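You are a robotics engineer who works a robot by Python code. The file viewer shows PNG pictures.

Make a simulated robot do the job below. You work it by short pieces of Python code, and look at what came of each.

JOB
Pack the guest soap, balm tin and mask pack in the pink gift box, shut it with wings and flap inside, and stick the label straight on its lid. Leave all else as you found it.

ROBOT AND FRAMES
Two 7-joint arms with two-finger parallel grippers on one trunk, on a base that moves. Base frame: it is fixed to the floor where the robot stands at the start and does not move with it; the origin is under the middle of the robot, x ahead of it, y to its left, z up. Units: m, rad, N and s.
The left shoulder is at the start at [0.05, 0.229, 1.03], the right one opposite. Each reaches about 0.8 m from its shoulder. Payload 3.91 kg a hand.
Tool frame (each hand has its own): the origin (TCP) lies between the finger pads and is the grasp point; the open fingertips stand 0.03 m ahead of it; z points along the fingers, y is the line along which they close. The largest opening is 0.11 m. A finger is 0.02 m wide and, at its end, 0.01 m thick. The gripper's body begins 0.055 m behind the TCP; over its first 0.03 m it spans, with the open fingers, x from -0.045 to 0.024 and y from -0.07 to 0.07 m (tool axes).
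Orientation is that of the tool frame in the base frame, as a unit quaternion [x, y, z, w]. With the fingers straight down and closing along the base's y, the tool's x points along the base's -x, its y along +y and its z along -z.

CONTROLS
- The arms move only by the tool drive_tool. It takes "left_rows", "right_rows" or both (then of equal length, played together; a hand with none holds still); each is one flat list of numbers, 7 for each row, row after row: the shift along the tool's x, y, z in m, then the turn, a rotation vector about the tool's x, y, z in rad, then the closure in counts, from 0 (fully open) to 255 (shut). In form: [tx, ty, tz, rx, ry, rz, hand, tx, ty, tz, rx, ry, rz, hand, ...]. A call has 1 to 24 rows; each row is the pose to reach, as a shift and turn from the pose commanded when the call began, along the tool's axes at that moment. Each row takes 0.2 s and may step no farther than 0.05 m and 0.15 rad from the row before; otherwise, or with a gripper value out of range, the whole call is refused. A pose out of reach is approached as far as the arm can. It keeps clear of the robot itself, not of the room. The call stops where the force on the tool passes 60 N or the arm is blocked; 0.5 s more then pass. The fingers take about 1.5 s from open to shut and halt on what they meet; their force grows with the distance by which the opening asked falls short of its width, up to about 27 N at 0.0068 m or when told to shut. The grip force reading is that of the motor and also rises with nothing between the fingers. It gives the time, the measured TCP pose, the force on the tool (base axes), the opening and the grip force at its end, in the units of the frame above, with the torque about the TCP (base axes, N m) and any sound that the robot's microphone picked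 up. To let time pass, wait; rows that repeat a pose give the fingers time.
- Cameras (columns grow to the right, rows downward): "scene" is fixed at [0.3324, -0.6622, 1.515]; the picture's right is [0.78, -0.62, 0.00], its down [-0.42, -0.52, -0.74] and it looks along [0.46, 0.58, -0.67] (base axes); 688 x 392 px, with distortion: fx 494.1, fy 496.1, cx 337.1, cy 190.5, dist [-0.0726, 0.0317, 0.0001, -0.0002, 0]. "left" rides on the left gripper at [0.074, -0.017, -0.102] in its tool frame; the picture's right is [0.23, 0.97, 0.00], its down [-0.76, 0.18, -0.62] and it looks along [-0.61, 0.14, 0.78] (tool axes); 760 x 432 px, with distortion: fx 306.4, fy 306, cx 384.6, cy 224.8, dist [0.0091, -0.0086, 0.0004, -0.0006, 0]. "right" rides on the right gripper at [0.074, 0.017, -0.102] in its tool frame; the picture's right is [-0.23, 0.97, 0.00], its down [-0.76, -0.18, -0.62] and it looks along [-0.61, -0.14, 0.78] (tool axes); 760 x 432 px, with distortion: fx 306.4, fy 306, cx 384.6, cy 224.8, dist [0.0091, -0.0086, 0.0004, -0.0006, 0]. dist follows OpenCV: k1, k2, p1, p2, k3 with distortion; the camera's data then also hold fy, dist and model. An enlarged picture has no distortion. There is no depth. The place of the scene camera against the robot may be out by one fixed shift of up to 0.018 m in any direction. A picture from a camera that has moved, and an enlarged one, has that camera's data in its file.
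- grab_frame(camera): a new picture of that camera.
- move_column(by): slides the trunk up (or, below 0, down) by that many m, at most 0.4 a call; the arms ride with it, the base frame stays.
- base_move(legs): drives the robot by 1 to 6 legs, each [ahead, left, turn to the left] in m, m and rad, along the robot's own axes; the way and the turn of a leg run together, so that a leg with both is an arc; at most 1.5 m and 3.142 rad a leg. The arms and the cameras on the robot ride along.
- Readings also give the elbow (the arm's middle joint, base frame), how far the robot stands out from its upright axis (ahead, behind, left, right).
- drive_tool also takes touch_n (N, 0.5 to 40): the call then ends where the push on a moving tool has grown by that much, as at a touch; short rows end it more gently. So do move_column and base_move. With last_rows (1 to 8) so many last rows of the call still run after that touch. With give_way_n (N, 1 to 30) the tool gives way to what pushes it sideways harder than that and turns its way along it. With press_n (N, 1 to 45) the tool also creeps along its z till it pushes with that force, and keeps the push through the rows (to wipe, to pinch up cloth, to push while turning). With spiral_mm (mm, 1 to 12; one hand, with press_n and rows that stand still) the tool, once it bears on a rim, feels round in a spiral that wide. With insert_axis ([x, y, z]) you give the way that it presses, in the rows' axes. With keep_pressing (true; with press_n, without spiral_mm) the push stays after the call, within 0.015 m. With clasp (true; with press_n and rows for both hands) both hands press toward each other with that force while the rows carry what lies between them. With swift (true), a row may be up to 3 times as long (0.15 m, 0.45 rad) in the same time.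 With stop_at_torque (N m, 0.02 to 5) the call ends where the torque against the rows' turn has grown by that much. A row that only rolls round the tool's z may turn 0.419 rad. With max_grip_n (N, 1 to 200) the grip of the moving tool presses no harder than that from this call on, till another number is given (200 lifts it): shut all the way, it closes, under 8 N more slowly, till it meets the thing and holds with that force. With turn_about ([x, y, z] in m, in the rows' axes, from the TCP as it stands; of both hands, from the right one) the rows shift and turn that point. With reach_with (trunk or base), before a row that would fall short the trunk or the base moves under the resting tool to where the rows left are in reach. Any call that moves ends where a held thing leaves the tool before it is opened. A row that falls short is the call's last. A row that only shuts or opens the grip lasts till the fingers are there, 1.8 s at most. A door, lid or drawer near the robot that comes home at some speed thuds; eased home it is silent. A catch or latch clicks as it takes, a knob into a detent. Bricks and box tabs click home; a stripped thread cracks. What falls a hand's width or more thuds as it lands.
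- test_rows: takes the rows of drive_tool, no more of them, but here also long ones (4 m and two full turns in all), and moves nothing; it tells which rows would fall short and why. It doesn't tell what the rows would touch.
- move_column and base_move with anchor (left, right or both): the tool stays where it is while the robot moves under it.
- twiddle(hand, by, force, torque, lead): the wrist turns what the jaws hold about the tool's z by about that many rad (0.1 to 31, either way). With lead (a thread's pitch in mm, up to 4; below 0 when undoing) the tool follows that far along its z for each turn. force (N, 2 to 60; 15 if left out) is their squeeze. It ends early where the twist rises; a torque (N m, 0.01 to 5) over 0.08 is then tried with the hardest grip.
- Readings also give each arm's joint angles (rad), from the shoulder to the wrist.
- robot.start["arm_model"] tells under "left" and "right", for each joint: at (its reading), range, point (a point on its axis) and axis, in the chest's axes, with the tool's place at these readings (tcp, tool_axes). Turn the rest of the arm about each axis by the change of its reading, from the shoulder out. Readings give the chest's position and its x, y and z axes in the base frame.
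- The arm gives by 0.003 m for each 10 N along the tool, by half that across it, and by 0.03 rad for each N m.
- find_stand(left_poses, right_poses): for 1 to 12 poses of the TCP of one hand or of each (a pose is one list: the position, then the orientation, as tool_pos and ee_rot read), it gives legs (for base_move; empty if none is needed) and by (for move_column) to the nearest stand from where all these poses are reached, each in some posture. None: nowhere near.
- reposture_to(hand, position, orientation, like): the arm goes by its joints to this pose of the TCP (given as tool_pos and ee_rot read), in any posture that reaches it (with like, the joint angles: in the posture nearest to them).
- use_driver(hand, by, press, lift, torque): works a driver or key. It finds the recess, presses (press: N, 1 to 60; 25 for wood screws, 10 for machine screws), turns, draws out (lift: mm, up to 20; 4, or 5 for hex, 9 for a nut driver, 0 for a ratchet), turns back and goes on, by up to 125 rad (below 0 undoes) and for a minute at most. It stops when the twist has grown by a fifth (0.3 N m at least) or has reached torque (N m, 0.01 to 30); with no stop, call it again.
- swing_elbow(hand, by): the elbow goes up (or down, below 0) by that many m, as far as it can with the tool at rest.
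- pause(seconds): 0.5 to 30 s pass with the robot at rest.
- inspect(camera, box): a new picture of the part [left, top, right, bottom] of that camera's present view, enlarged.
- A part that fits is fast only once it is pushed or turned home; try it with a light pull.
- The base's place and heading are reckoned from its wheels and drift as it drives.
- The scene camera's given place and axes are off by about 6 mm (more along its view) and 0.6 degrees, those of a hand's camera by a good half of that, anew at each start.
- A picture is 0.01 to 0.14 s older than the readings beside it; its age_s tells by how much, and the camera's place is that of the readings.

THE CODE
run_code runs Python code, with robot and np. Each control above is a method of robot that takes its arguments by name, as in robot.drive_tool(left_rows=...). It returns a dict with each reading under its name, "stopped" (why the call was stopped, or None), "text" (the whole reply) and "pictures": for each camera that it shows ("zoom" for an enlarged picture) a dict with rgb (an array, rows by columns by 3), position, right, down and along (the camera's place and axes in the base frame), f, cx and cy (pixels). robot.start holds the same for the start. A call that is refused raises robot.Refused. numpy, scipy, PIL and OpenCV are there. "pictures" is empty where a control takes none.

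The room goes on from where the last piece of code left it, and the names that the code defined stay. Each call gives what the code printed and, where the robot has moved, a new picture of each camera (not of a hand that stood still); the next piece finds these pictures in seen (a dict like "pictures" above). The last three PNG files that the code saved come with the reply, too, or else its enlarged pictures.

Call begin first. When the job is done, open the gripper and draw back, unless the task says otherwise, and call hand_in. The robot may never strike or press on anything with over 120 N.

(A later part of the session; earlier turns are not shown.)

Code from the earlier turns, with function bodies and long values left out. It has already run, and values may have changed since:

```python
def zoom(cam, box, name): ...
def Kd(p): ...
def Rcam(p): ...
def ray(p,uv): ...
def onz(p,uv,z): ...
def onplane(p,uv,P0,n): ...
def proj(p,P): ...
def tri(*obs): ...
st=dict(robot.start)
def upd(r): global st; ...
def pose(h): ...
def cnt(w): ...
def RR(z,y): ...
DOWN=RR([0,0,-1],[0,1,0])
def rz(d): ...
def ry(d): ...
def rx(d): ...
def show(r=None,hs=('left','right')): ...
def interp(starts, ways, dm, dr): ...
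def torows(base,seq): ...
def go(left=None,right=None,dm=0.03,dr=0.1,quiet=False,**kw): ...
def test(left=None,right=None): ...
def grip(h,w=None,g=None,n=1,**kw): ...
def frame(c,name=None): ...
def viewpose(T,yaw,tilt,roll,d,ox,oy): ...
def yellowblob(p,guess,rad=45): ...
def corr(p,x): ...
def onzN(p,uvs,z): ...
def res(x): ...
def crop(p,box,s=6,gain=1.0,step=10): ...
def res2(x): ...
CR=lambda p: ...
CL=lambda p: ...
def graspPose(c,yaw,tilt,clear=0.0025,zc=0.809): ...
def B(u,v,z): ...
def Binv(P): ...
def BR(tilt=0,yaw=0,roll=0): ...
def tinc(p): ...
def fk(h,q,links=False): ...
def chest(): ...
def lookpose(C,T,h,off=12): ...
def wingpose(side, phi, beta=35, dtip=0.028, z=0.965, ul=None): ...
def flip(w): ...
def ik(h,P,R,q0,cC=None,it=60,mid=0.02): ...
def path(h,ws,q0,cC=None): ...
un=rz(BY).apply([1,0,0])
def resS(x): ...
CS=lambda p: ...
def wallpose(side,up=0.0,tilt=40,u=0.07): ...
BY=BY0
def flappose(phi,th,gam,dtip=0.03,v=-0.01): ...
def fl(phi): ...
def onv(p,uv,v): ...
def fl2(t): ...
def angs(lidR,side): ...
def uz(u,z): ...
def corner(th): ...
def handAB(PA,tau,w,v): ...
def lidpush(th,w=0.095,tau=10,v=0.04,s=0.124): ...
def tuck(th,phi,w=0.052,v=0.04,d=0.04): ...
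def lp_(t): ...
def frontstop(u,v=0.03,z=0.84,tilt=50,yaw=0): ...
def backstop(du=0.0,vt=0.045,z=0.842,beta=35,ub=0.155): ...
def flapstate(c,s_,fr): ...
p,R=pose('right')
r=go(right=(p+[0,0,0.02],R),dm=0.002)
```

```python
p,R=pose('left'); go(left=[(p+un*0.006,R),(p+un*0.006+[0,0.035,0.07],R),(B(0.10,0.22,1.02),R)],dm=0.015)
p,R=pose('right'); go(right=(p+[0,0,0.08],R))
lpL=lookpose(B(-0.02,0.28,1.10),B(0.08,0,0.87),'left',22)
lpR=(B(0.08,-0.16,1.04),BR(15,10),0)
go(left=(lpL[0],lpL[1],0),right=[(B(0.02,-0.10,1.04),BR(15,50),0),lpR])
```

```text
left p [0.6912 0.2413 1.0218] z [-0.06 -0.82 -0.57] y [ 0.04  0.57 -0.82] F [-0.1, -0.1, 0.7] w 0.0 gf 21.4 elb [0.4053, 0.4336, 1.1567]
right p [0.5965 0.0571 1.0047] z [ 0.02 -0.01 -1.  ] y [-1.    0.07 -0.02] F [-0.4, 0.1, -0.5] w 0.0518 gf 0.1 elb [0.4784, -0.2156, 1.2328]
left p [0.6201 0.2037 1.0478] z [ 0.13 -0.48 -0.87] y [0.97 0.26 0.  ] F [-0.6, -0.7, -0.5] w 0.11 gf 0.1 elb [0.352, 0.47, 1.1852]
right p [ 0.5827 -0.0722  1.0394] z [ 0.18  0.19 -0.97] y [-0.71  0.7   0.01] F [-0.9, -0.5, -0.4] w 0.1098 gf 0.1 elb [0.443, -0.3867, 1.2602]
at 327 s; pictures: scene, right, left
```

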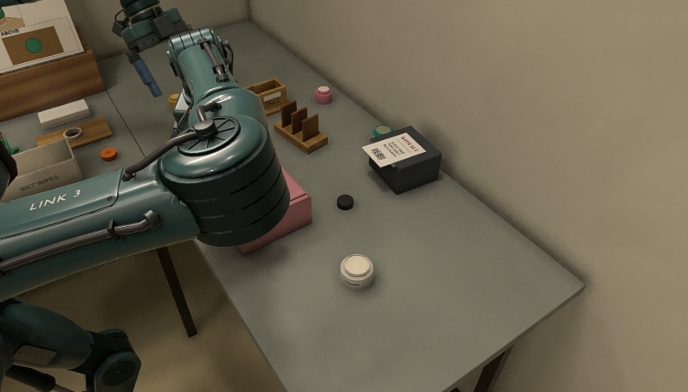

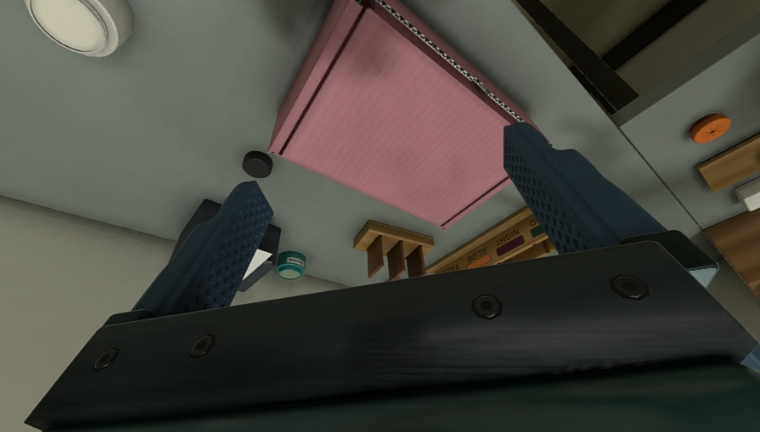

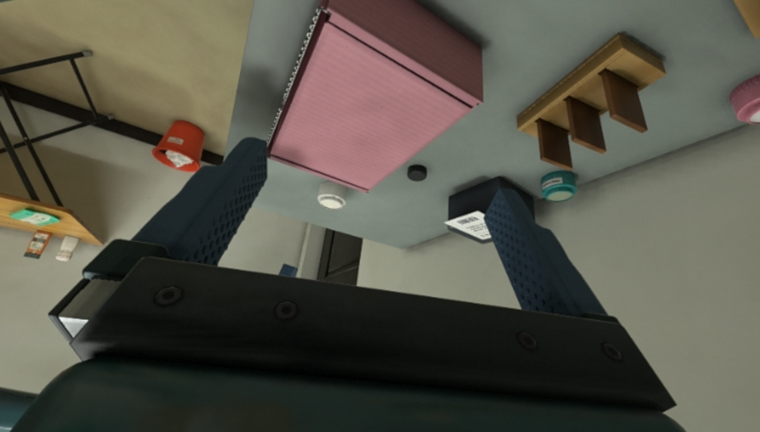

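```python
go(left=(B(-0.04,0.24,1.08),BR(20,-50)),right=(B(0.05,-0.18,1.04),BR(15,10)))
r=upd(robot.base_move(legs=[[0.07,-0.02,0]])); print(st['robot x, y, heading'])
Lc=np.array([0.93,-0.085,0.87])
v1=lookpose([0.76,-0.08,1.08],Lc,'right',25); v2=lookpose([0.80,-0.27,0.97],Lc+[-0.02,0,0],'right',15); print(v1[0],v2[0])
test(right=[v1,v2])
go(right=v1); upd(robot.pause(seconds=0.5))
V1=CR(frame('right')); u=proj(V1,Lc)[0]; zv1=CR(zoom('right',[int(u[0]-130),max(0,int(u[1]-100)),int(u[0]+130),int(u[1]+100)],'a.png'))
```

```text
left p [0.5516 0.2713 1.0813] z [ 0.2  -0.29 -0.94] y [ 0.82  0.58 -0.01] F [-0.5, -0.1, -0.4] w 0.11 gf 0.0 elb [0.2789, 0.5033, 1.1967]
right p [ 0.607  -0.1551  1.0397] z [ 0.26  0.03 -0.96] y [-0.09  1.    0.  ] F [0.0, -0.3, 0.3] w 0.1098 gf 0.1 elb [0.4204, -0.4228, 1.2703]
[0.2083, -0.0516, -0.082]
[ 0.8559 -0.0998  0.9989] [ 0.8789 -0.1706  0.9613]
every row is in reach
right p [ 0.856  -0.1003  0.9997] z [ 0.23 -0.01 -0.97] y [ 0.03  1.   -0.  ] F [0.7, 0.0, 0.2] w 0.1098 gf 0.0 elb [0.5463, -0.2366, 1.2025]
at 332 s; pictures: scene, right, left, a.png
```

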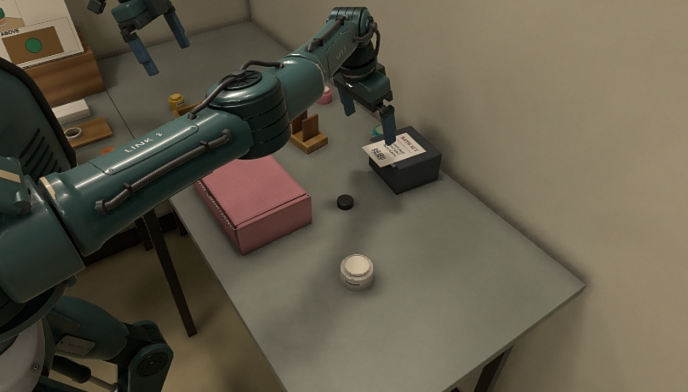

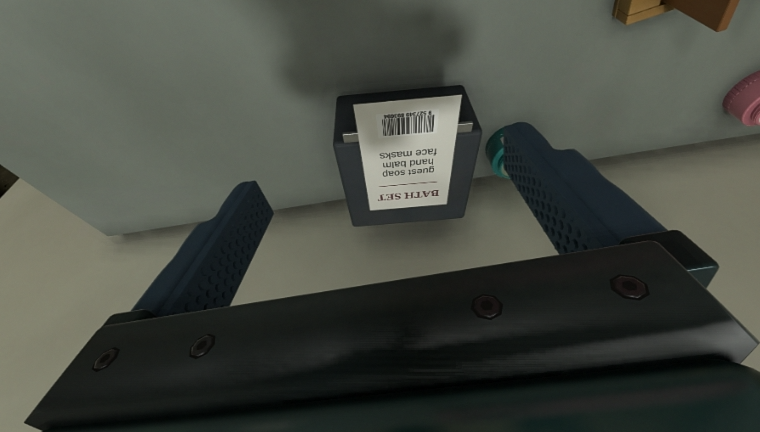

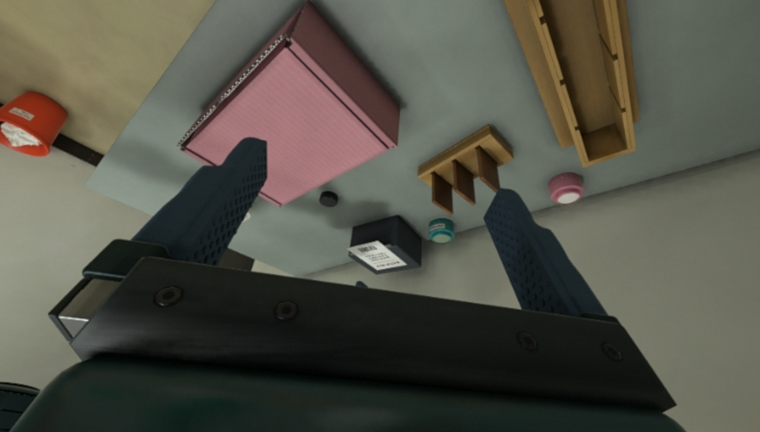

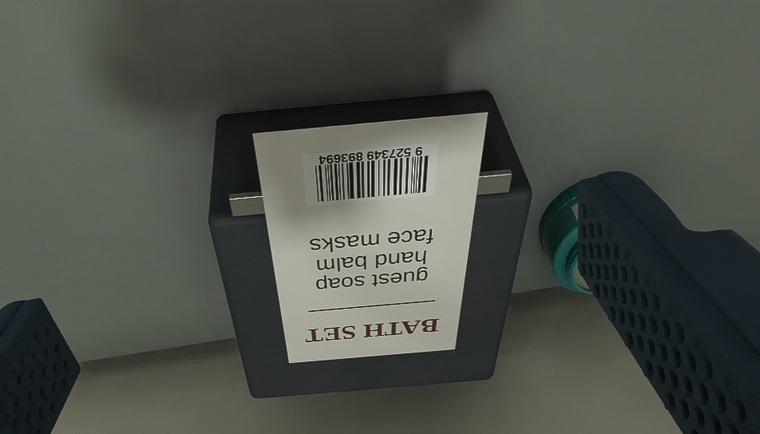

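```python
go(right=v2); upd(robot.pause(seconds=0.5))
V2=CR(frame('right')); u=proj(V2,Lc)[0]; zv2=CR(zoom('right',[int(u[0]-150),max(0,int(u[1]-100)),int(u[0]+150),int(u[1]+100)],'a.png'))
```

```text
right p [ 0.8786 -0.17    0.9613] z [ 0.4   0.66 -0.64] y [-0.86  0.51 -0.  ] F [0.4, -0.5, -1.0] w 0.1098 gf 0.0 elb [0.52, -0.3849, 1.1144]
at 336 s; pictures: scene, right, a.png
```

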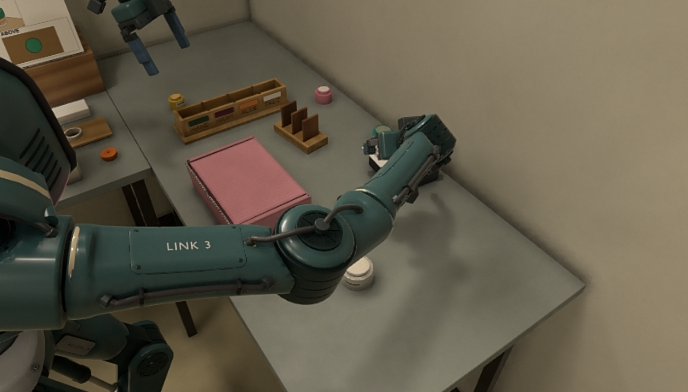

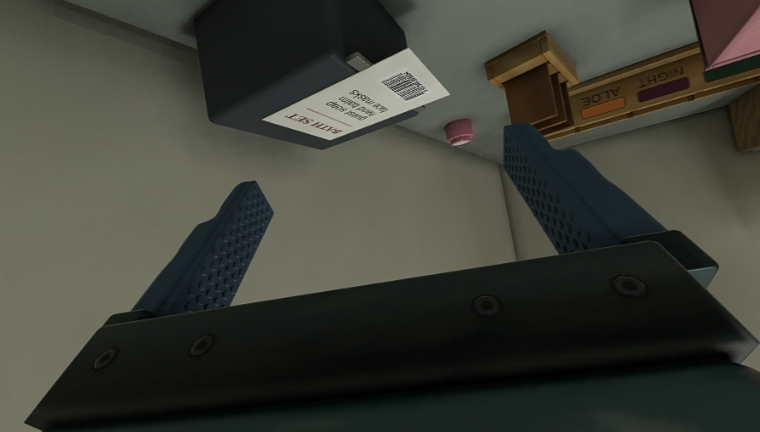

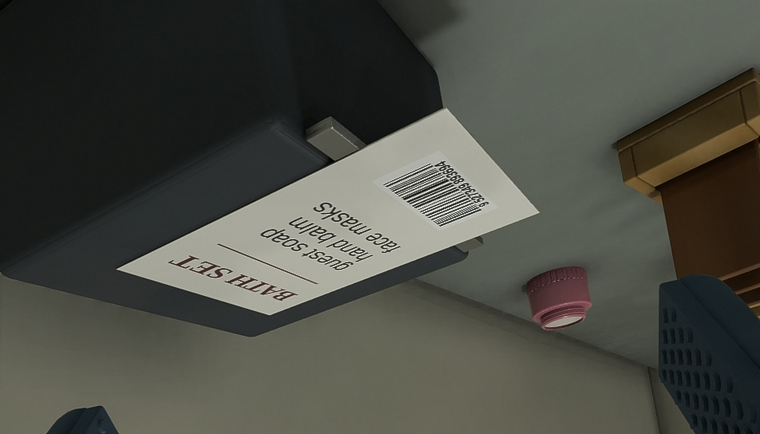

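```python
LB={}
for n,a,b in [('nR',(252,133),(447,108)),('nL',(488,112),(539,212)),('fL',(455,349),(269,315)),('fR',(289,363),(116,269)),('plR',(230,198),(333,126)),('plL',(511,174),(483,242))]:
    X,e=tri((zv1,a),(zv2,b)); LB[n]=X; print(n,X,e)
nm=(LB['nR']+LB['nL'])/2; fm=(LB['fR']+LB['fL'])/2; ax=(fm-nm)/np.linalg.norm(fm-nm)
print(nm,np.linalg.norm(fm-nm),np.linalg.norm(LB['nR']-LB['nL']),np.degrees(np.arctan2(ax[1],ax[0])),np.degrees(np.arctan2(*(LB['nL']-LB['nR'])[1::-1]))-90,'overhang',((LB['plR']+LB['plL'])/2-nm)@ax)
```

```text
nR [ 0.8819 -0.1187  0.8747] [0.0007, 0.0007]
nL [ 0.8963 -0.0441  0.8745] [0.0006, 0.0006]
fL [ 1.0076 -0.0653  0.8749] [0.0003, 0.0003]
fR [ 0.993  -0.1397  0.8751] [0.0003, 0.0003]
plR [ 0.9035 -0.1344  0.8736] [0.0005, 0.0005]
plL [ 0.9223 -0.0373  0.8731] [0.0001, 0.0001]
[ 0.8891 -0.0814  0.8746] 0.11318056627124781 0.07593119823544785 -10.763055831309964 -10.910575563581958 overhang 0.02420584710655389
at 336 s; pictures: none, as the robot has not moved
```

```python
LY=-10.8; LN=np.array([0.8891,-0.0814,0.8747])
def LP(a,b=0,c=0): return LN+rz(LY).apply([a,b,c])
def Linv(P): return rz(LY).inv().apply(np.array(P)-LN)
def pinchR(yaw,al):
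    a=np.radians(al); return RR(rz(yaw).apply([np.cos(a),0,-np.sin(a)]),rz(yaw).apply([-np.sin(a),0,-np.cos(a)]))
def pinch(a,c=0,al=23,w=0.03):
    R=pinchR(LY,al); return LP(a,0,c)-R.apply([0,0,0.03]),R,cnt(w)
w=[([0.83,-0.14,0.99],pinchR(30,40),cnt(0.03)),pinch(-0.03,0.07,30),pinch(-0.025,0.0)]
r=test(right=w+[pinch(0.016)]); q=path('right',w+[pinch(0.016)],st['right_joint angles'])
if 'every row' in r['text']: go(right=w[:2],dm=0.02); go(right=w[2],dm=0.006,touch_n=3)
```

```text
every row is in reach
   [ 1.26  0.49 -1.39  1.47  0.91 -0.77 -1.06] 0.0 0.0 [ 0.5  -0.43  1.12]
   [ 1.07  0.04 -1.32  1.26  0.01 -1.32 -0.2 ] 0.0 0.0 [ 0.51 -0.29  1.05]
   [ 0.9  -0.02 -1.32  1.07 -0.32 -1.14 -0.05] 0.0 0.0 [ 0.48 -0.27  1.01]
   [ 0.97 -0.1  -1.3   0.83 -0.3  -0.99 -0.04] 0.0 0.0 [ 0.5  -0.25  1.03]
right p [ 0.8337 -0.0705  0.9594] z [ 0.85 -0.16 -0.5 ] y [-0.49  0.09 -0.87] F [0.1, 1.0, 0.0] w 0.0309 gf 0.2 elb [0.5356, -0.3018, 1.1042]
right p [ 0.8381 -0.0732  0.8857] z [ 0.9  -0.17 -0.4 ] y [-0.39  0.07 -0.92] F [-0.5, 0.3, 0.0] w 0.0309 gf 0.0 elb [0.5179, -0.2822, 1.0639]
at 344 s; pictures: scene, right
```

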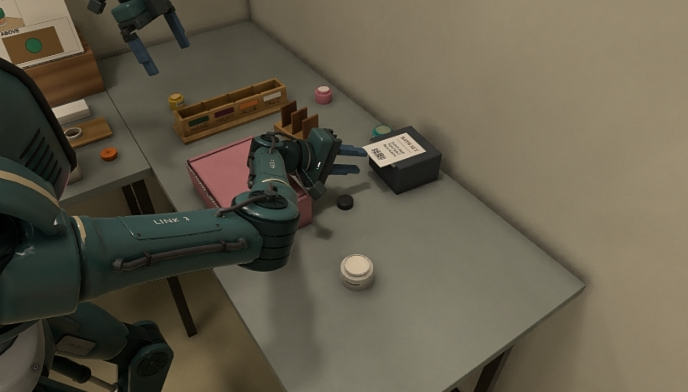

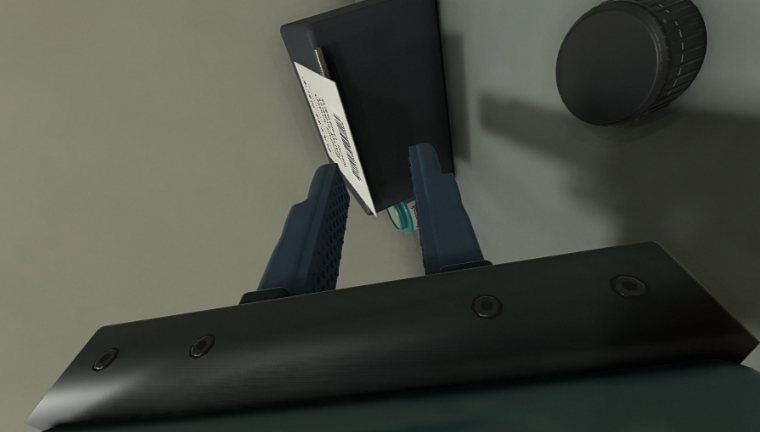

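```python
V3=CR(seen['right'])
print(Linv(tri((V3,(335,82)),(zv1,(252,133)),(zv2,(447,108)))[0]),Linv(tri((V3,(376,215)),(zv1,(488,112)),(zv2,(539,212)))[0]))
lp=lookpose([0.78,0.17,0.99],LP(0.01),'left',12); print(lp[0])
r=test(left=lp)
if 'every row' in r['text']: go(left=lp)
go(right=pinch(0.0155),dm=0.005,touch_n=3)
frame('right','a.png'); p=CL(frame('left')); u=proj(p,LP(0.02))[0]; zoom('left',[int(u[0]-110),max(0,int(u[1]-60)),int(u[0]+110),int(u[1]+60)],'b.png');
```

```text
[-0.0004 -0.038   0.0011] [-0.0003  0.0368  0.0013]
[0.8489 0.0632 0.9934]
every row is in reach
left p [0.8501 0.0633 0.9941] z [ 0.35 -0.75 -0.56] y [0.91 0.42 0.  ] F [0.2, -0.5, -0.4] w 0.11 gf 0.1 elb [0.5166, 0.3435, 1.1088]
right p [ 0.8782 -0.0785  0.8877] z [ 0.91 -0.17 -0.39] y [-0.38  0.07 -0.92] F [-0.4, 0.0, -0.3] w 0.0309 gf 0.1 elb [0.5181, -0.2559, 1.0672]
at 349 s; pictures: scene, right, left, a.png, b.png
```

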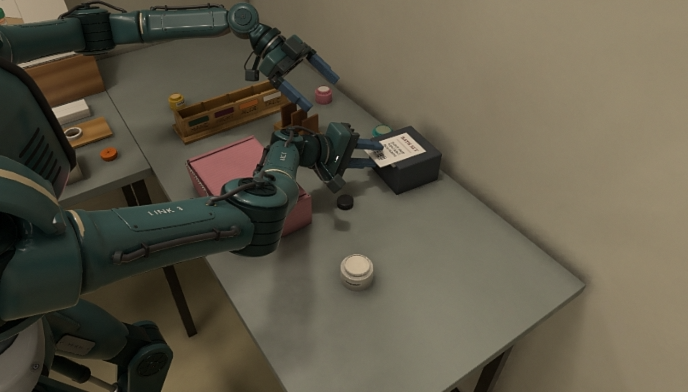

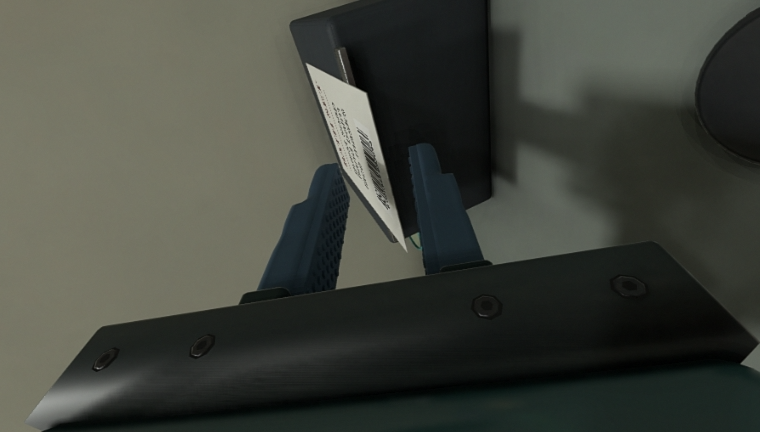

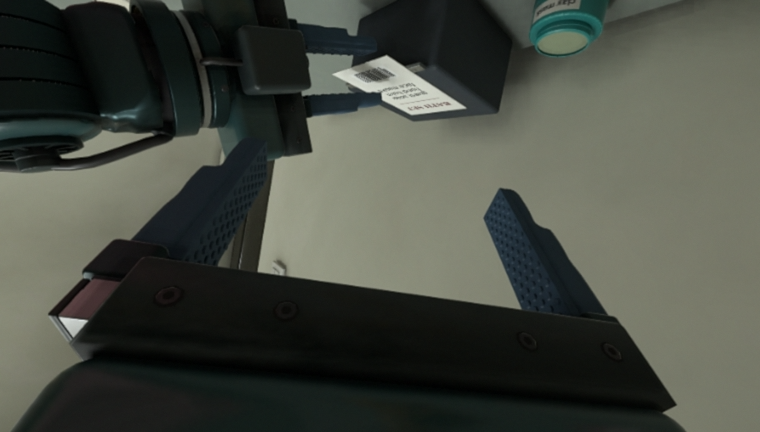

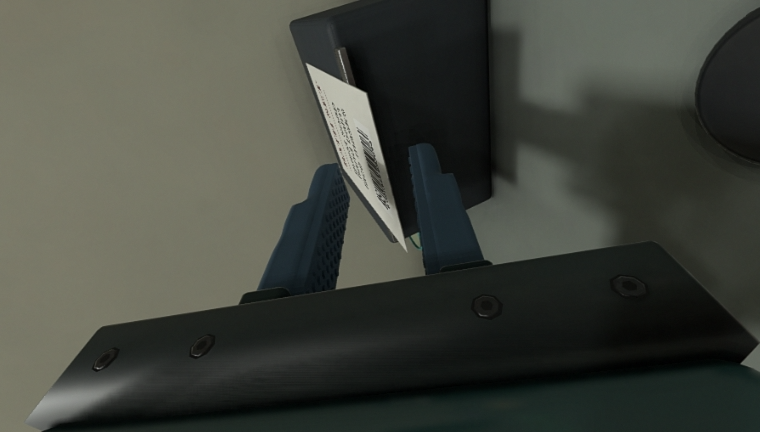

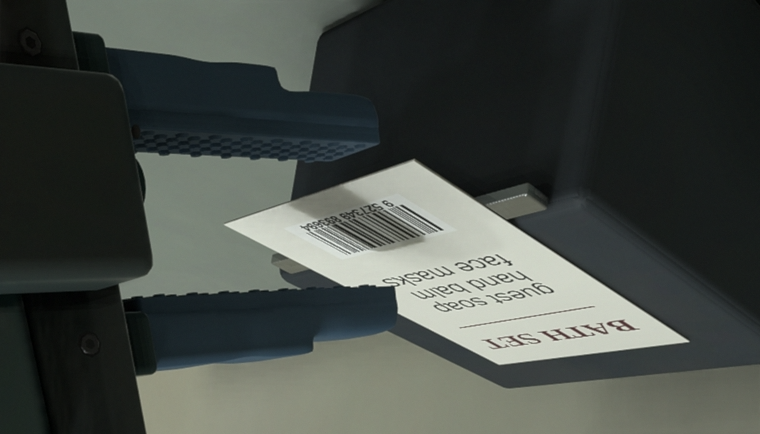

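```python
grip('right',w=0.005,n=3,max_grip_n=15)
bx=[int(u[0]-110),max(0,int(u[1]-60)),int(u[0]+110),int(u[1]+60)]
zoom('left',bx,'a.png'); zoom('right',[270,30,470,270],'b.png');
```

```text
right p [ 0.8772 -0.0787  0.8871] z [ 0.91 -0.17 -0.39] y [-0.38  0.07 -0.92] F [-0.2, 0.1, 0.6] w 0.0059 gf 2.3 elb [0.5201, -0.2556, 1.0669]
at 351 s; pictures: scene, right, a.png, b.png
```

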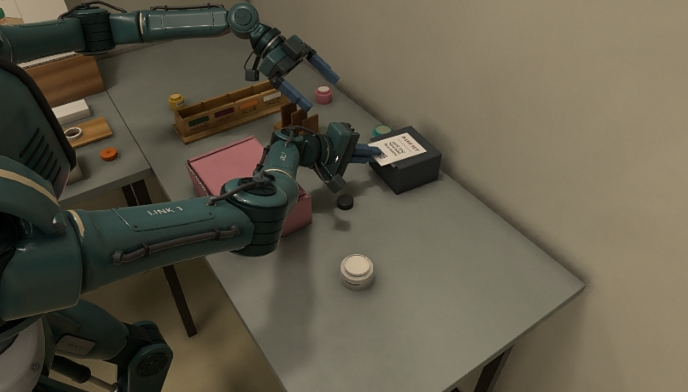

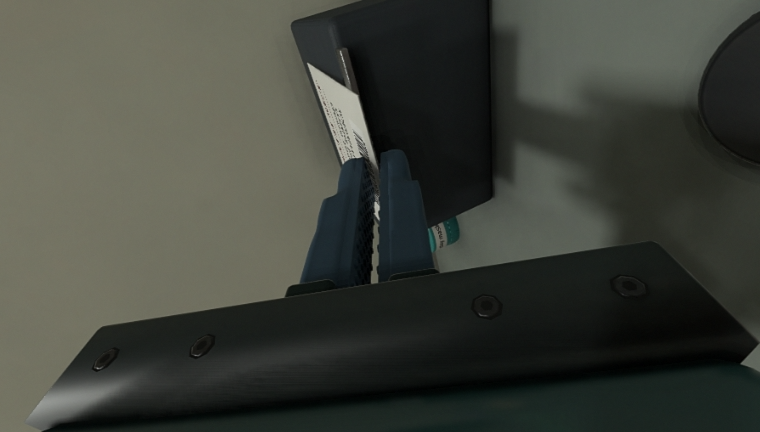

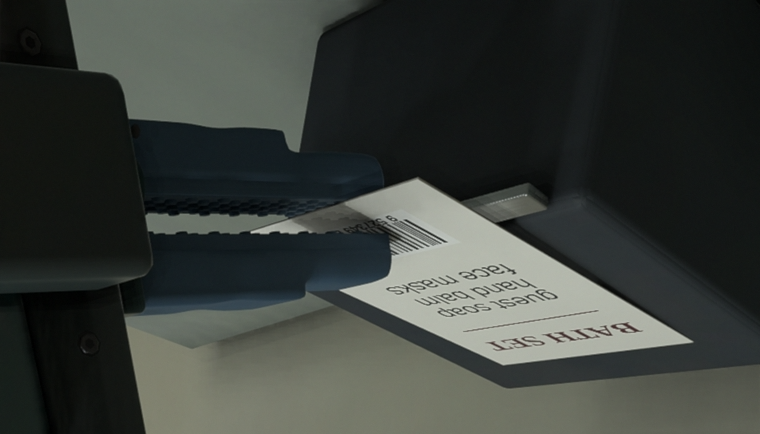

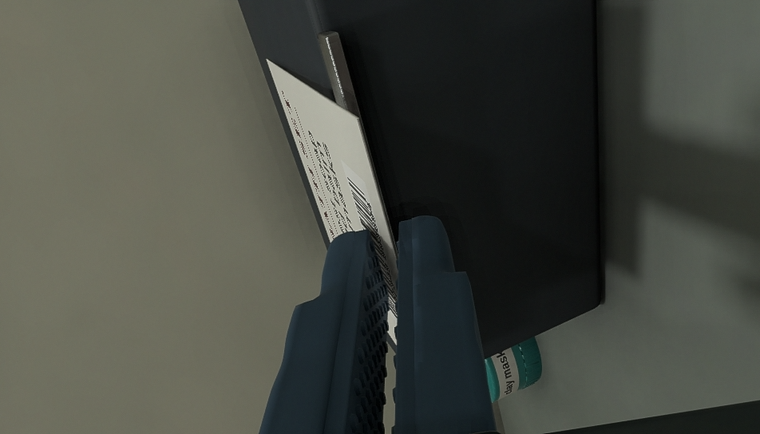

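```python
grip('right',g=255,max_grip_n=9)
def peel(g,al):
    g=np.radians(g); w=pinch(0.113-0.0975*np.cos(g),0.0012+0.0975*np.sin(g),al); return w[0],w[1],255
go(right=[peel(g,23-g*0.3) for g in (3,6,9)],dm=0.003,touch_n=6)
zoom('left',bx,'a.png'); zoom('right',[270,30,470,270],'b.png');
```

```text
right p [ 0.8779 -0.0789  0.8885] z [ 0.91 -0.17 -0.37] y [-0.37  0.07 -0.93] F [-0.4, 0.5, 3.3] w 0.0044 gf 22.3 elb [0.5165, -0.2565, 1.0668]
right p [ 0.8775 -0.0781  0.9008] z [ 0.92 -0.18 -0.36] y [-0.35  0.07 -0.93] F [-0.3, -0.2, 1.5] w 0.0027 gf 7.7 elb [0.5215, -0.2588, 1.075]
at 354 s; pictures: scene, right, a.png, b.png
```

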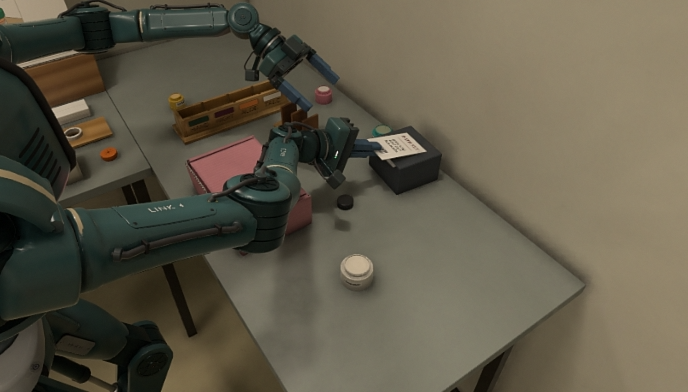

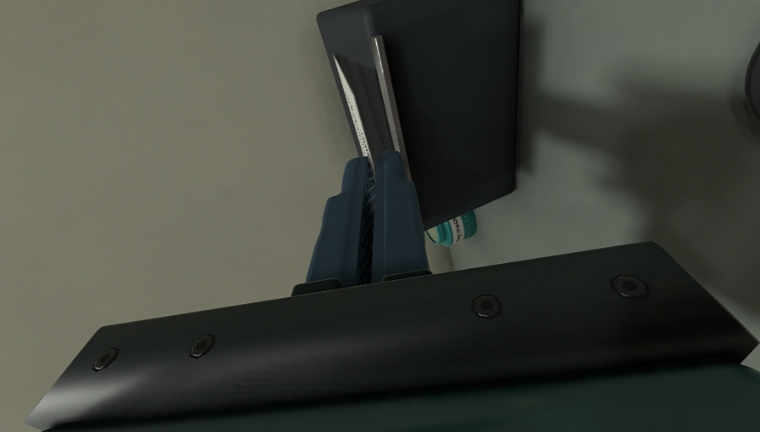

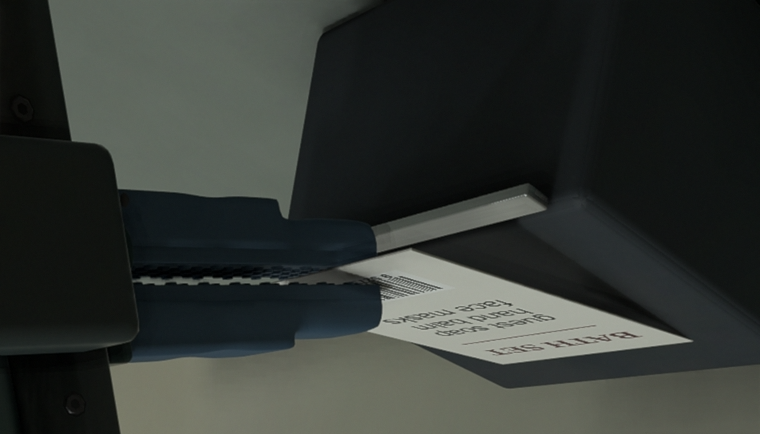

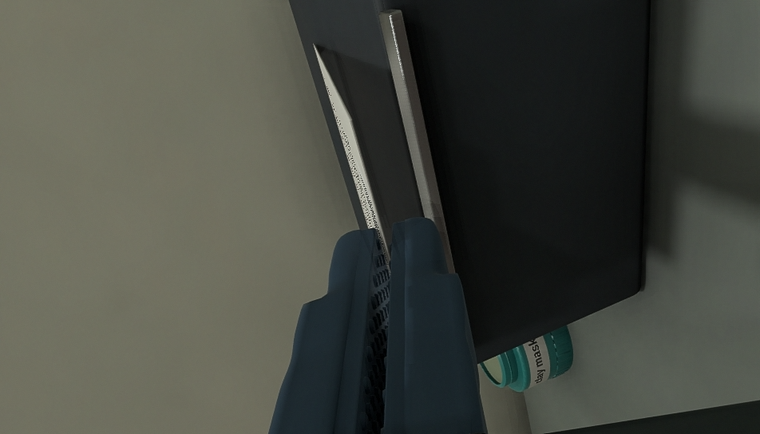

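```python
go(right=[peel(g,23-g*0.25) for g in (12,15,18.5)],dm=0.003,touch_n=6)
grip('right',g=255,max_grip_n=18,n=2)
p,R=pose('right')
go(right=[(p+[0,0,0.015],R),(p+[-0.02,0,0.05],R)],dm=0.006)
zoom('left',[bx[0]-40,bx[1],bx[2]+40,bx[3]+90],'a.png');
```

```text
right p [ 0.8803 -0.0815  0.9147] z [ 0.93 -0.17 -0.32] y [-0.31  0.06 -0.95] F [-0.2, 0.2, 1.7] w 0.0 gf 25.8 elb [0.5256, -0.2642, 1.0812]
right p [ 0.8804 -0.0816  0.9149] z [ 0.93 -0.17 -0.32] y [-0.31  0.06 -0.95] F [-0.3, 0.0, 1.4] w 0.0 gf 25.3 elb [0.5256, -0.2642, 1.0812]
right p [ 0.8603 -0.0801  0.9656] z [ 0.93 -0.17 -0.32] y [-0.31  0.06 -0.95] F [-0.2, 0.4, -1.0] w 0.0 gf 25.8 elb [0.5324, -0.2959, 1.0977]
at 358 s; pictures: scene, right, a.png
```

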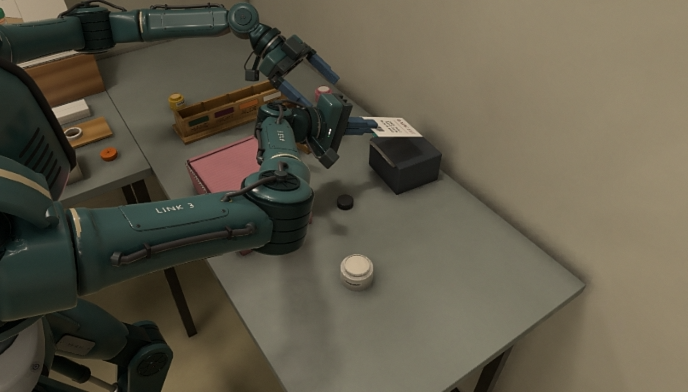

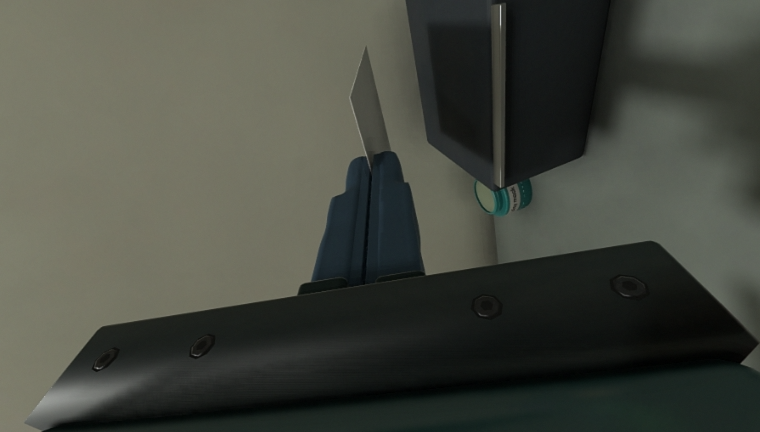

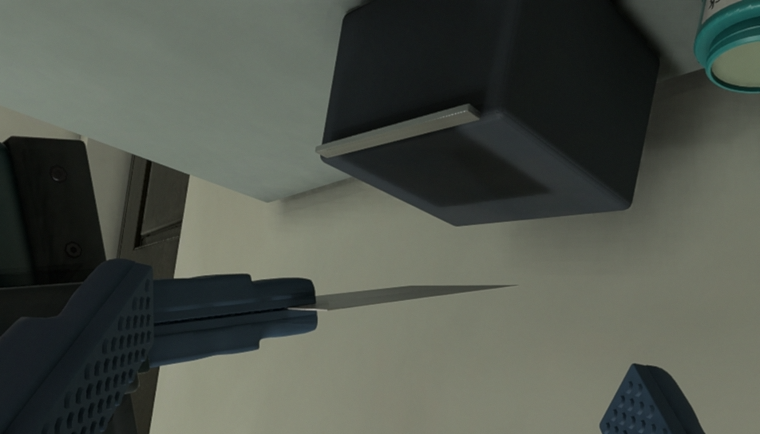

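```python
p,R=pose('left'); go(left=[(p+[-0.03,0.05,0.08],R),([0.72,0.24,1.10],rz(-55)*ry(-25)*DOWN)])
r=upd(robot.base_move(legs=[[-0.08,0.0,0]])); print(st['robot x, y, heading']); show(r)
def labelpose(al,up=0.0,uf=0.136,v=0.0,yaw=0.0):
    R=pinchR(BY+yaw,al); F=B(uf,v,0.8757+up); return F-R.apply([0,0,0.1275]),R,255
w=[(B(0.10,-0.04,0.99),pinchR(BY,18)),labelpose(14,0.05)]
r=test(right=w+[labelpose(10)]); q=path('right',w+[labelpose(10)],st['right_joint angles'])
```

```text
left p [0.7187 0.2403 1.1003] z [ 0.24 -0.35 -0.91] y [0.82 0.57 0.  ] F [-0.5, -0.6, -0.6] w 0.11 gf 0.0 elb [0.4168, 0.4514, 1.1963]
[0.1223, -0.0417, -0.073]
left p [0.6382 0.2466 1.0997] z [ 0.24 -0.35 -0.91] y [0.82 0.57 0.  ] F [-0.4, -0.7, 0.8] w 0.11 gf 0.1 elb [0.337, 0.4588, 1.1966]
right p [ 0.7803 -0.0739  0.9663] z [ 0.93 -0.17 -0.32] y [-0.31  0.06 -0.95] F [-0.5, 0.4, -0.4] w 0.0 gf 25.4 elb [0.4533, -0.2876, 1.1015]
every row is in reach
   [ 0.97  0.07 -1.4   1.61 -0.27 -1.5  -0.15] 0.0 0.0 [ 0.41 -0.29  1.02]
   [ 0.46 -0.11 -1.22  1.65 -0.84 -1.43 -0.37] 0.0 0.0 [ 0.3  -0.23  0.93]
   [ 0.36 -0.11 -1.23  1.48 -1.04 -1.29 -0.18] 0.0 0.0 [ 0.28 -0.23  0.91]
at 362 s; pictures: scene, right, left
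```

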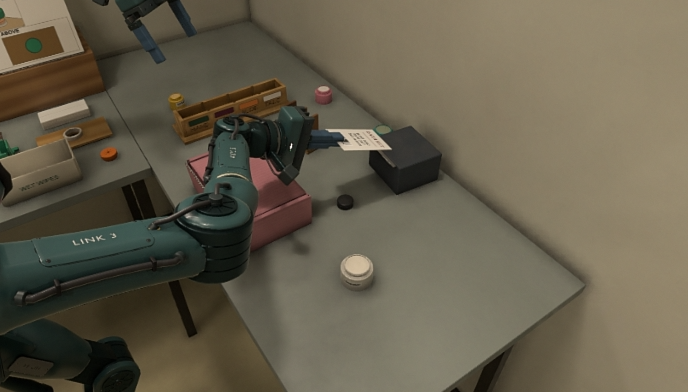

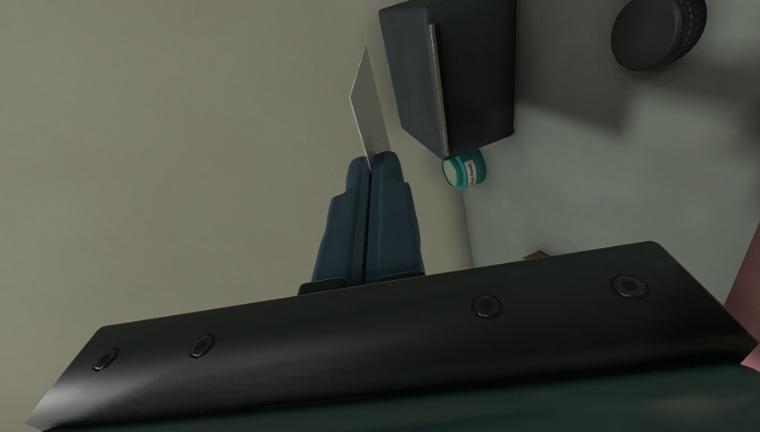

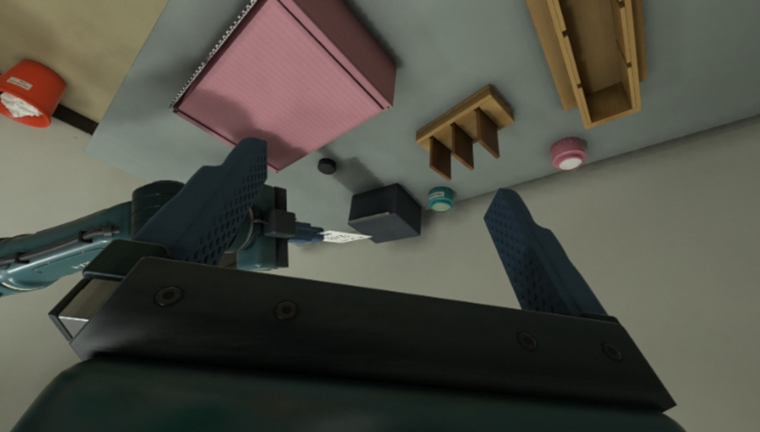

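```python
go(right=w,dm=0.015)
lp=lookpose(B(0.085,0.14,1.13),B(0.085,0,0.877),'left',22); print(lp[0])
r=test(left=lp)
if 'every row' in r['text']: go(left=lp)
upd(robot.pause(seconds=0.5))
p=CL(frame('left')); u=proj(p,B(0.08,0,0.877))[0]; zl=CL(zoom('left',[int(u[0]-150),max(0,int(u[1]-170)),int(u[0]+150),int(u[1]+130)],'a.png'))
zS=CS(zoom('scene',[170,110,330,260],'b.png'))
```

```text
right p [0.5842 0.0281 0.9554] z [ 0.97 -0.08 -0.25] y [-0.25  0.02 -0.97] F [-0.1, 0.5, -0.4] w 0.0 gf 25.9 elb [0.4352, -0.2508, 1.0669]
[0.6785 0.075  1.0377]
every row is in reach
left p [0.6772 0.0748 1.0381] z [-0.01 -0.12 -0.99] y [ 1.   -0.08 -0.  ] F [-0.3, 0.5, 0.5] w 0.11 gf 0.1 elb [0.4739, 0.3162, 1.1908]
at 368 s; pictures: scene, right, left, a.png, b.png
```

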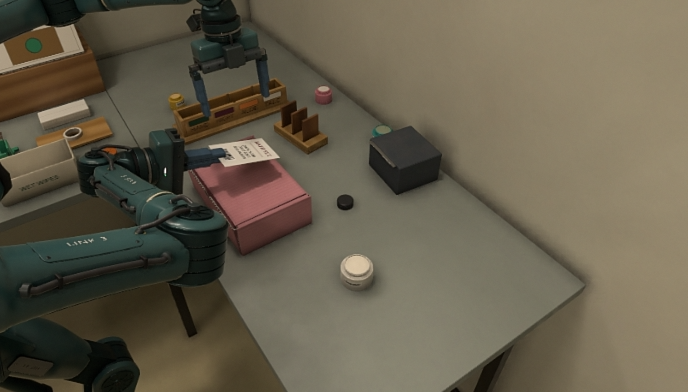

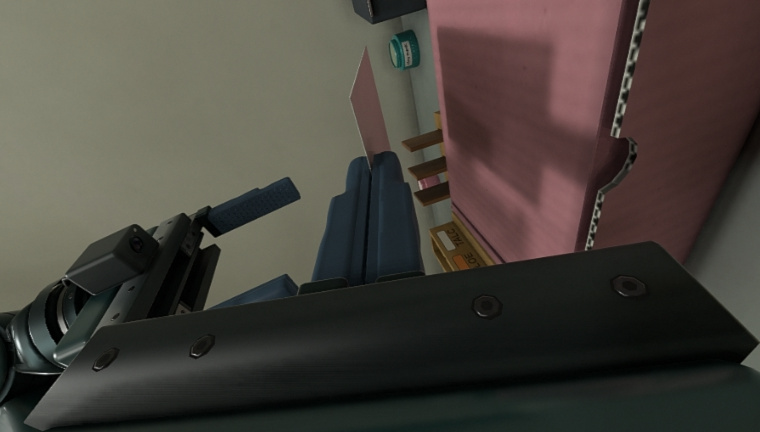

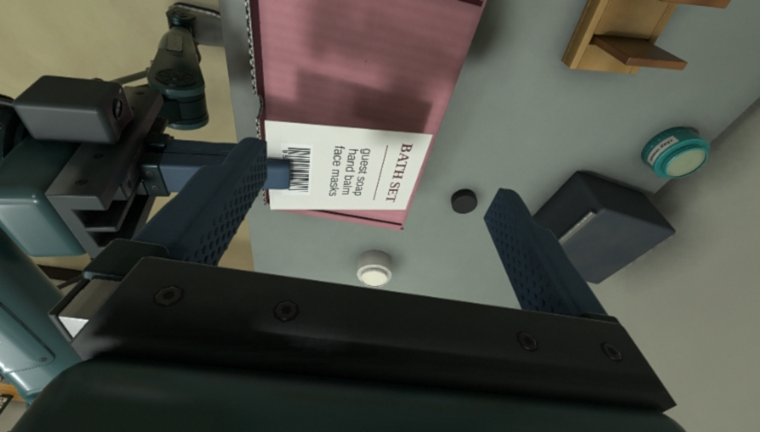

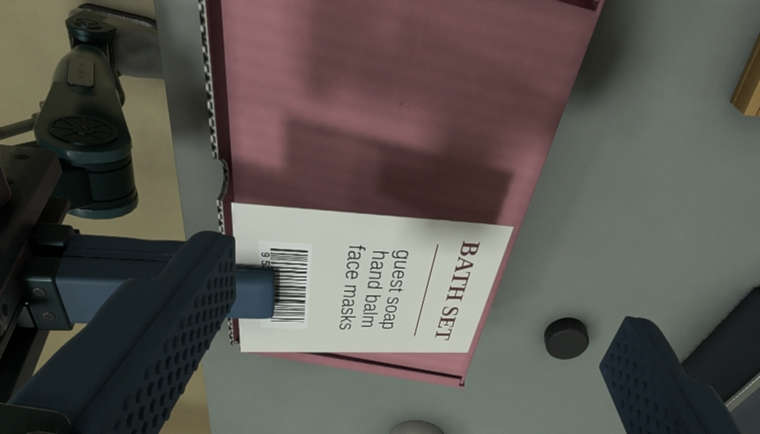

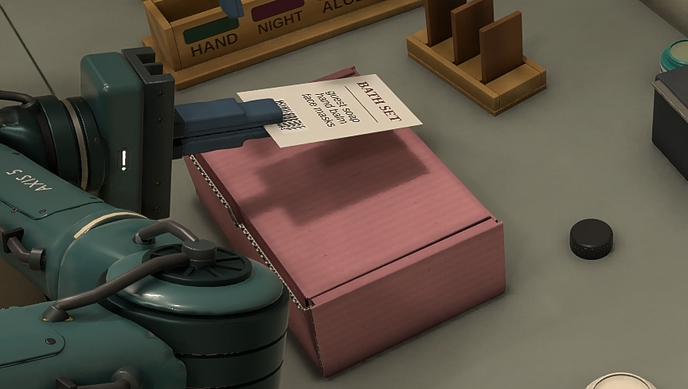

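```python
p,R=pose('right'); n=R.apply([0,1,0])
def hd(a,b): d=b-a; return np.degrees(np.arctan2(d[1],d[0]))
for nm_,cam,pts in [('left',zl,[(232,203),(514,226),(468,353),(241,351)]),('scene',zS,[(237,93),(376,74),(423,123),(279,147)])]:
    P=np.array([Binv(onplane(cam,q_,p,n)) for q_ in pts]); print(nm_,P,P.mean(0),'long',hd(P[0],P[1]),hd(P[3],P[2]),'short',hd(P[3],P[0])-90,hd(P[2],P[1])-90)
print('tri',[Binv(tri((zl,a),(zS,b))[0]) for a,b in zip([(232,203),(514,226),(468,353),(241,351)],[(237,93),(376,74),(423,123),(279,147)])])
a=Binv(onz(zl,(605,1),0.8765));b=Binv(onz(zl,(463,385),0.8765));print('back edge',a,b,hd(b,a)-90)
a=Binv(onz(zl,(219,2),0.8757));b=Binv(onz(zl,(231,150),0.8757));print('lid front',a,b,hd(b,a)-90)
a=Binv(onz(zl,(201,2),0.8765));b=Binv(onz(zl,(231,343),0.8765));print('front wall',a,b,hd(b,a)-90)
a=Binv(onz(zS,(312,309),0.8765));b=Binv(onz(zS,(503,223),0.8765));c=Binv(onz(zS,(354,67),0.8765));print('scene right wall',a,b,hd(a,b),'back',c,hd(b,c)-90)
```

```text
left [[ 0.0284  0.0338  0.9513]
 [ 0.1371  0.0351  0.9236]
 [ 0.1378 -0.0404  0.9236]
 [ 0.0287 -0.0405  0.9513]] [ 0.083  -0.003   0.9375] long 0.6726488493421392 0.04667903510883571 short 0.23433675139079924 0.5376392469053286
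scene [[ 0.0251  0.037   0.9521]
 [ 0.1362  0.0373  0.9239]
 [ 0.1365 -0.0378  0.9239]
 [ 0.0244 -0.0383  0.9524]] [ 0.0805 -0.0004  0.9381] long 0.12282227968326558 0.25306926303192057 short -0.49651162686322436 0.2653680633030575
tri [array([0.0268, 0.0353, 0.9527]), array([0.1361, 0.036 , 0.925 ]), array([ 0.1367, -0.0389,  0.925 ]), array([ 0.0267, -0.0388,  0.9523])]
back edge [0.1521 0.1111 0.8765] [ 0.155  -0.1119  0.8765] 0.7496663537169894
lid front [0.0033 0.0763 0.8757] [0.0049 0.0169 0.8757] 1.5226562932464844
front wall [-0.0035  0.0748  0.8765] [-0.0015 -0.1114  0.8765] 0.6007967571753028
scene right wall [-0.0011 -0.1212  0.8765] [ 0.1537 -0.1205  0.8765] 0.27780759236632624 back [0.1514 0.1175 0.8765] 0.5531133804159083
at 368 s; pictures: none, as the robot has not moved
```

```python
kw_=dict(uf=0.1352,v=-0.0005,yaw=0.25)
go(right=[labelpose(11,0.015,**kw_),labelpose(10,0.005,**kw_)],dm=0.005,dr=0.02)
def lpress(u,v,z,w=0.035): return B(u,v,z+0.03),BR(0,0.5),cnt(w)
w=[(B(0.12,0.02,1.02),BR(0,-45),cnt(0.035)),lpress(0.125,-0.002,0.95),lpress(0.125,-0.002,0.90)]
r=test(left=w)
if 'every row' in r['text']: go(left=w,dm=0.02)
go(right=labelpose(10,0.0005,**kw_),dm=0.001,touch_n=2)
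upd(robot.pause(seconds=0.5)); show()
zS=CS(zoom('scene',[170,110,330,260],'b.png'))
```

```text
right p [0.5822 0.0272 0.9037] z [ 0.98 -0.08 -0.17] y [-0.17  0.02 -0.99] F [0.0, 0.1, 0.7] w 0.0 gf 25.5 elb [0.4246, -0.2391, 1.0411]
every row is in reach
left p [0.6988 0.0179 0.9285] z [ 0.  0. -1.] y [0.07 1.   0.  ] F [1.1, 0.0, -0.1] w 0.0351 gf 0.1 elb [0.4955, 0.2373, 1.153]
right p [0.5819 0.0258 0.8984] z [ 0.98 -0.08 -0.17] y [-0.17  0.01 -0.99] F [0.8, 0.3, 0.5] w 0.0 gf 25.2 elb [0.4219, -0.2376, 1.0368]
left p [0.6989 0.0178 0.9285] z [ 0.  0. -1.] y [0.07 1.   0.  ] F [-0.4, -0.7, -0.3] w 0.0351 gf 0.0 elb [0.4955, 0.2373, 1.153]
right p [0.5818 0.0259 0.8983] z [ 0.98 -0.08 -0.17] y [-0.17  0.01 -0.99] F [-0.4, 0.7, 0.2] w 0.0 gf 25.6 elb [0.4219, -0.2376, 1.0368]
at 378 s; pictures: scene, right, left, b.png
```

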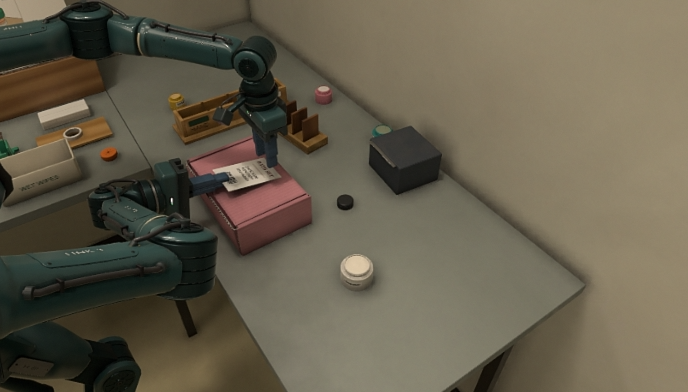

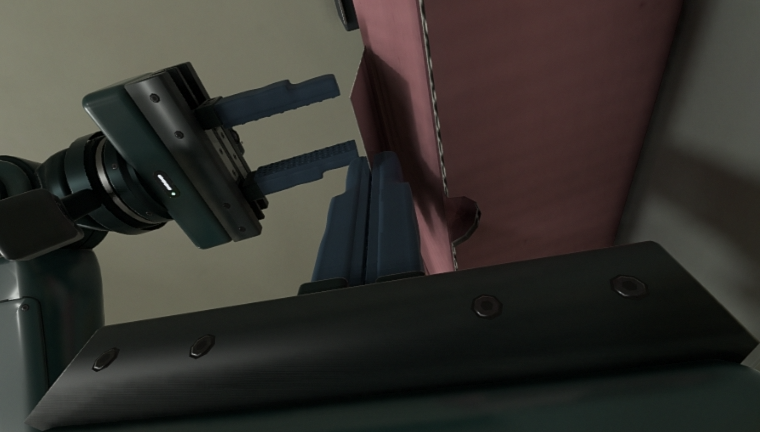

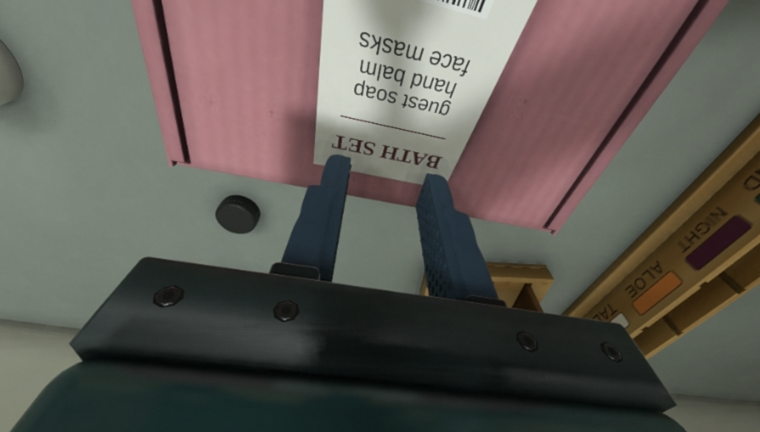

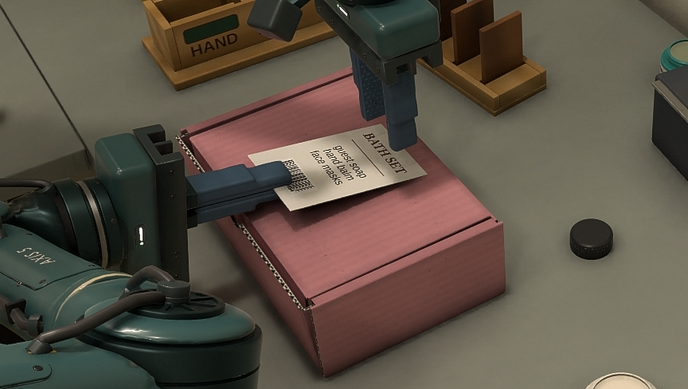

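```python
Lw=CL(seen['left']); p,R=pose('right'); n=R.apply([0,1,0])
a=Binv(onplane(Lw,(313.5,163),p,n));b=Binv(onplane(Lw,(323,1),p,n));c=Binv(onplane(Lw,(537,1),p,n));d=Binv(onplane(Lw,(450,177),p,n))
print('label',a,b,hd(b,a),c,d,hd(c,d))
e=[Binv(onz(Lw,q_,0.876)) for q_ in [(189,163),(160,1),(545,227),(700,5)]]; print('lid',e,hd(e[1],e[0]),hd(e[3],e[2]),hd(e[0],e[2])-90)
go(left=lpress(0.124,-0.002,0.884),dm=0.004)
r=go(left=lpress(0.124,-0.002,0.874),dm=0.001,touch_n=2)
show(None,('right',))
```

```text
label [ 0.1391 -0.0381  0.8756] [ 0.0654 -0.0389  0.8885] 0.6544274251712578 [0.0474 0.0358 0.8917] [0.1294 0.0369 0.8773] 0.7173138591775242
lid [array([ 0.1543, -0.1034,  0.876 ]), array([ 0.0812, -0.1036,  0.876 ]), array([0.1505, 0.1095, 0.876 ]), array([0.0316, 0.1075, 0.876 ])] 0.19506750677606396 0.9801000611873105 1.0286400721025046
left p [0.6938 0.0169 0.9152] z [ 0.  0. -1.] y [0.07 1.   0.  ] F [0.8, -0.3, -0.9] w 0.0351 gf 0.1 elb [0.495, 0.2388, 1.1429]
STOPPED: stopped in row 9 (left hand): the force on the tool changed by as much as was asked; the commanded pose now lies on the row's line, as far along as the tool got
left p [0.6965 0.017  0.9098] z [-0. -0. -1.] y [ 0.06  1.   -0.  ] F [-0.8, 0.2, 1.5] w 0.0351 gf 0.1 elb [0.4967, 0.2343, 1.1404]
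right p [0.5818 0.0259 0.8983] z [ 0.98 -0.08 -0.17] y [-0.17  0.01 -0.99] F [0.4, -0.1, 0.1] w 0.0 gf 25.2 elb [0.4219, -0.2376, 1.0368]
at 381 s; pictures: scene, left
```

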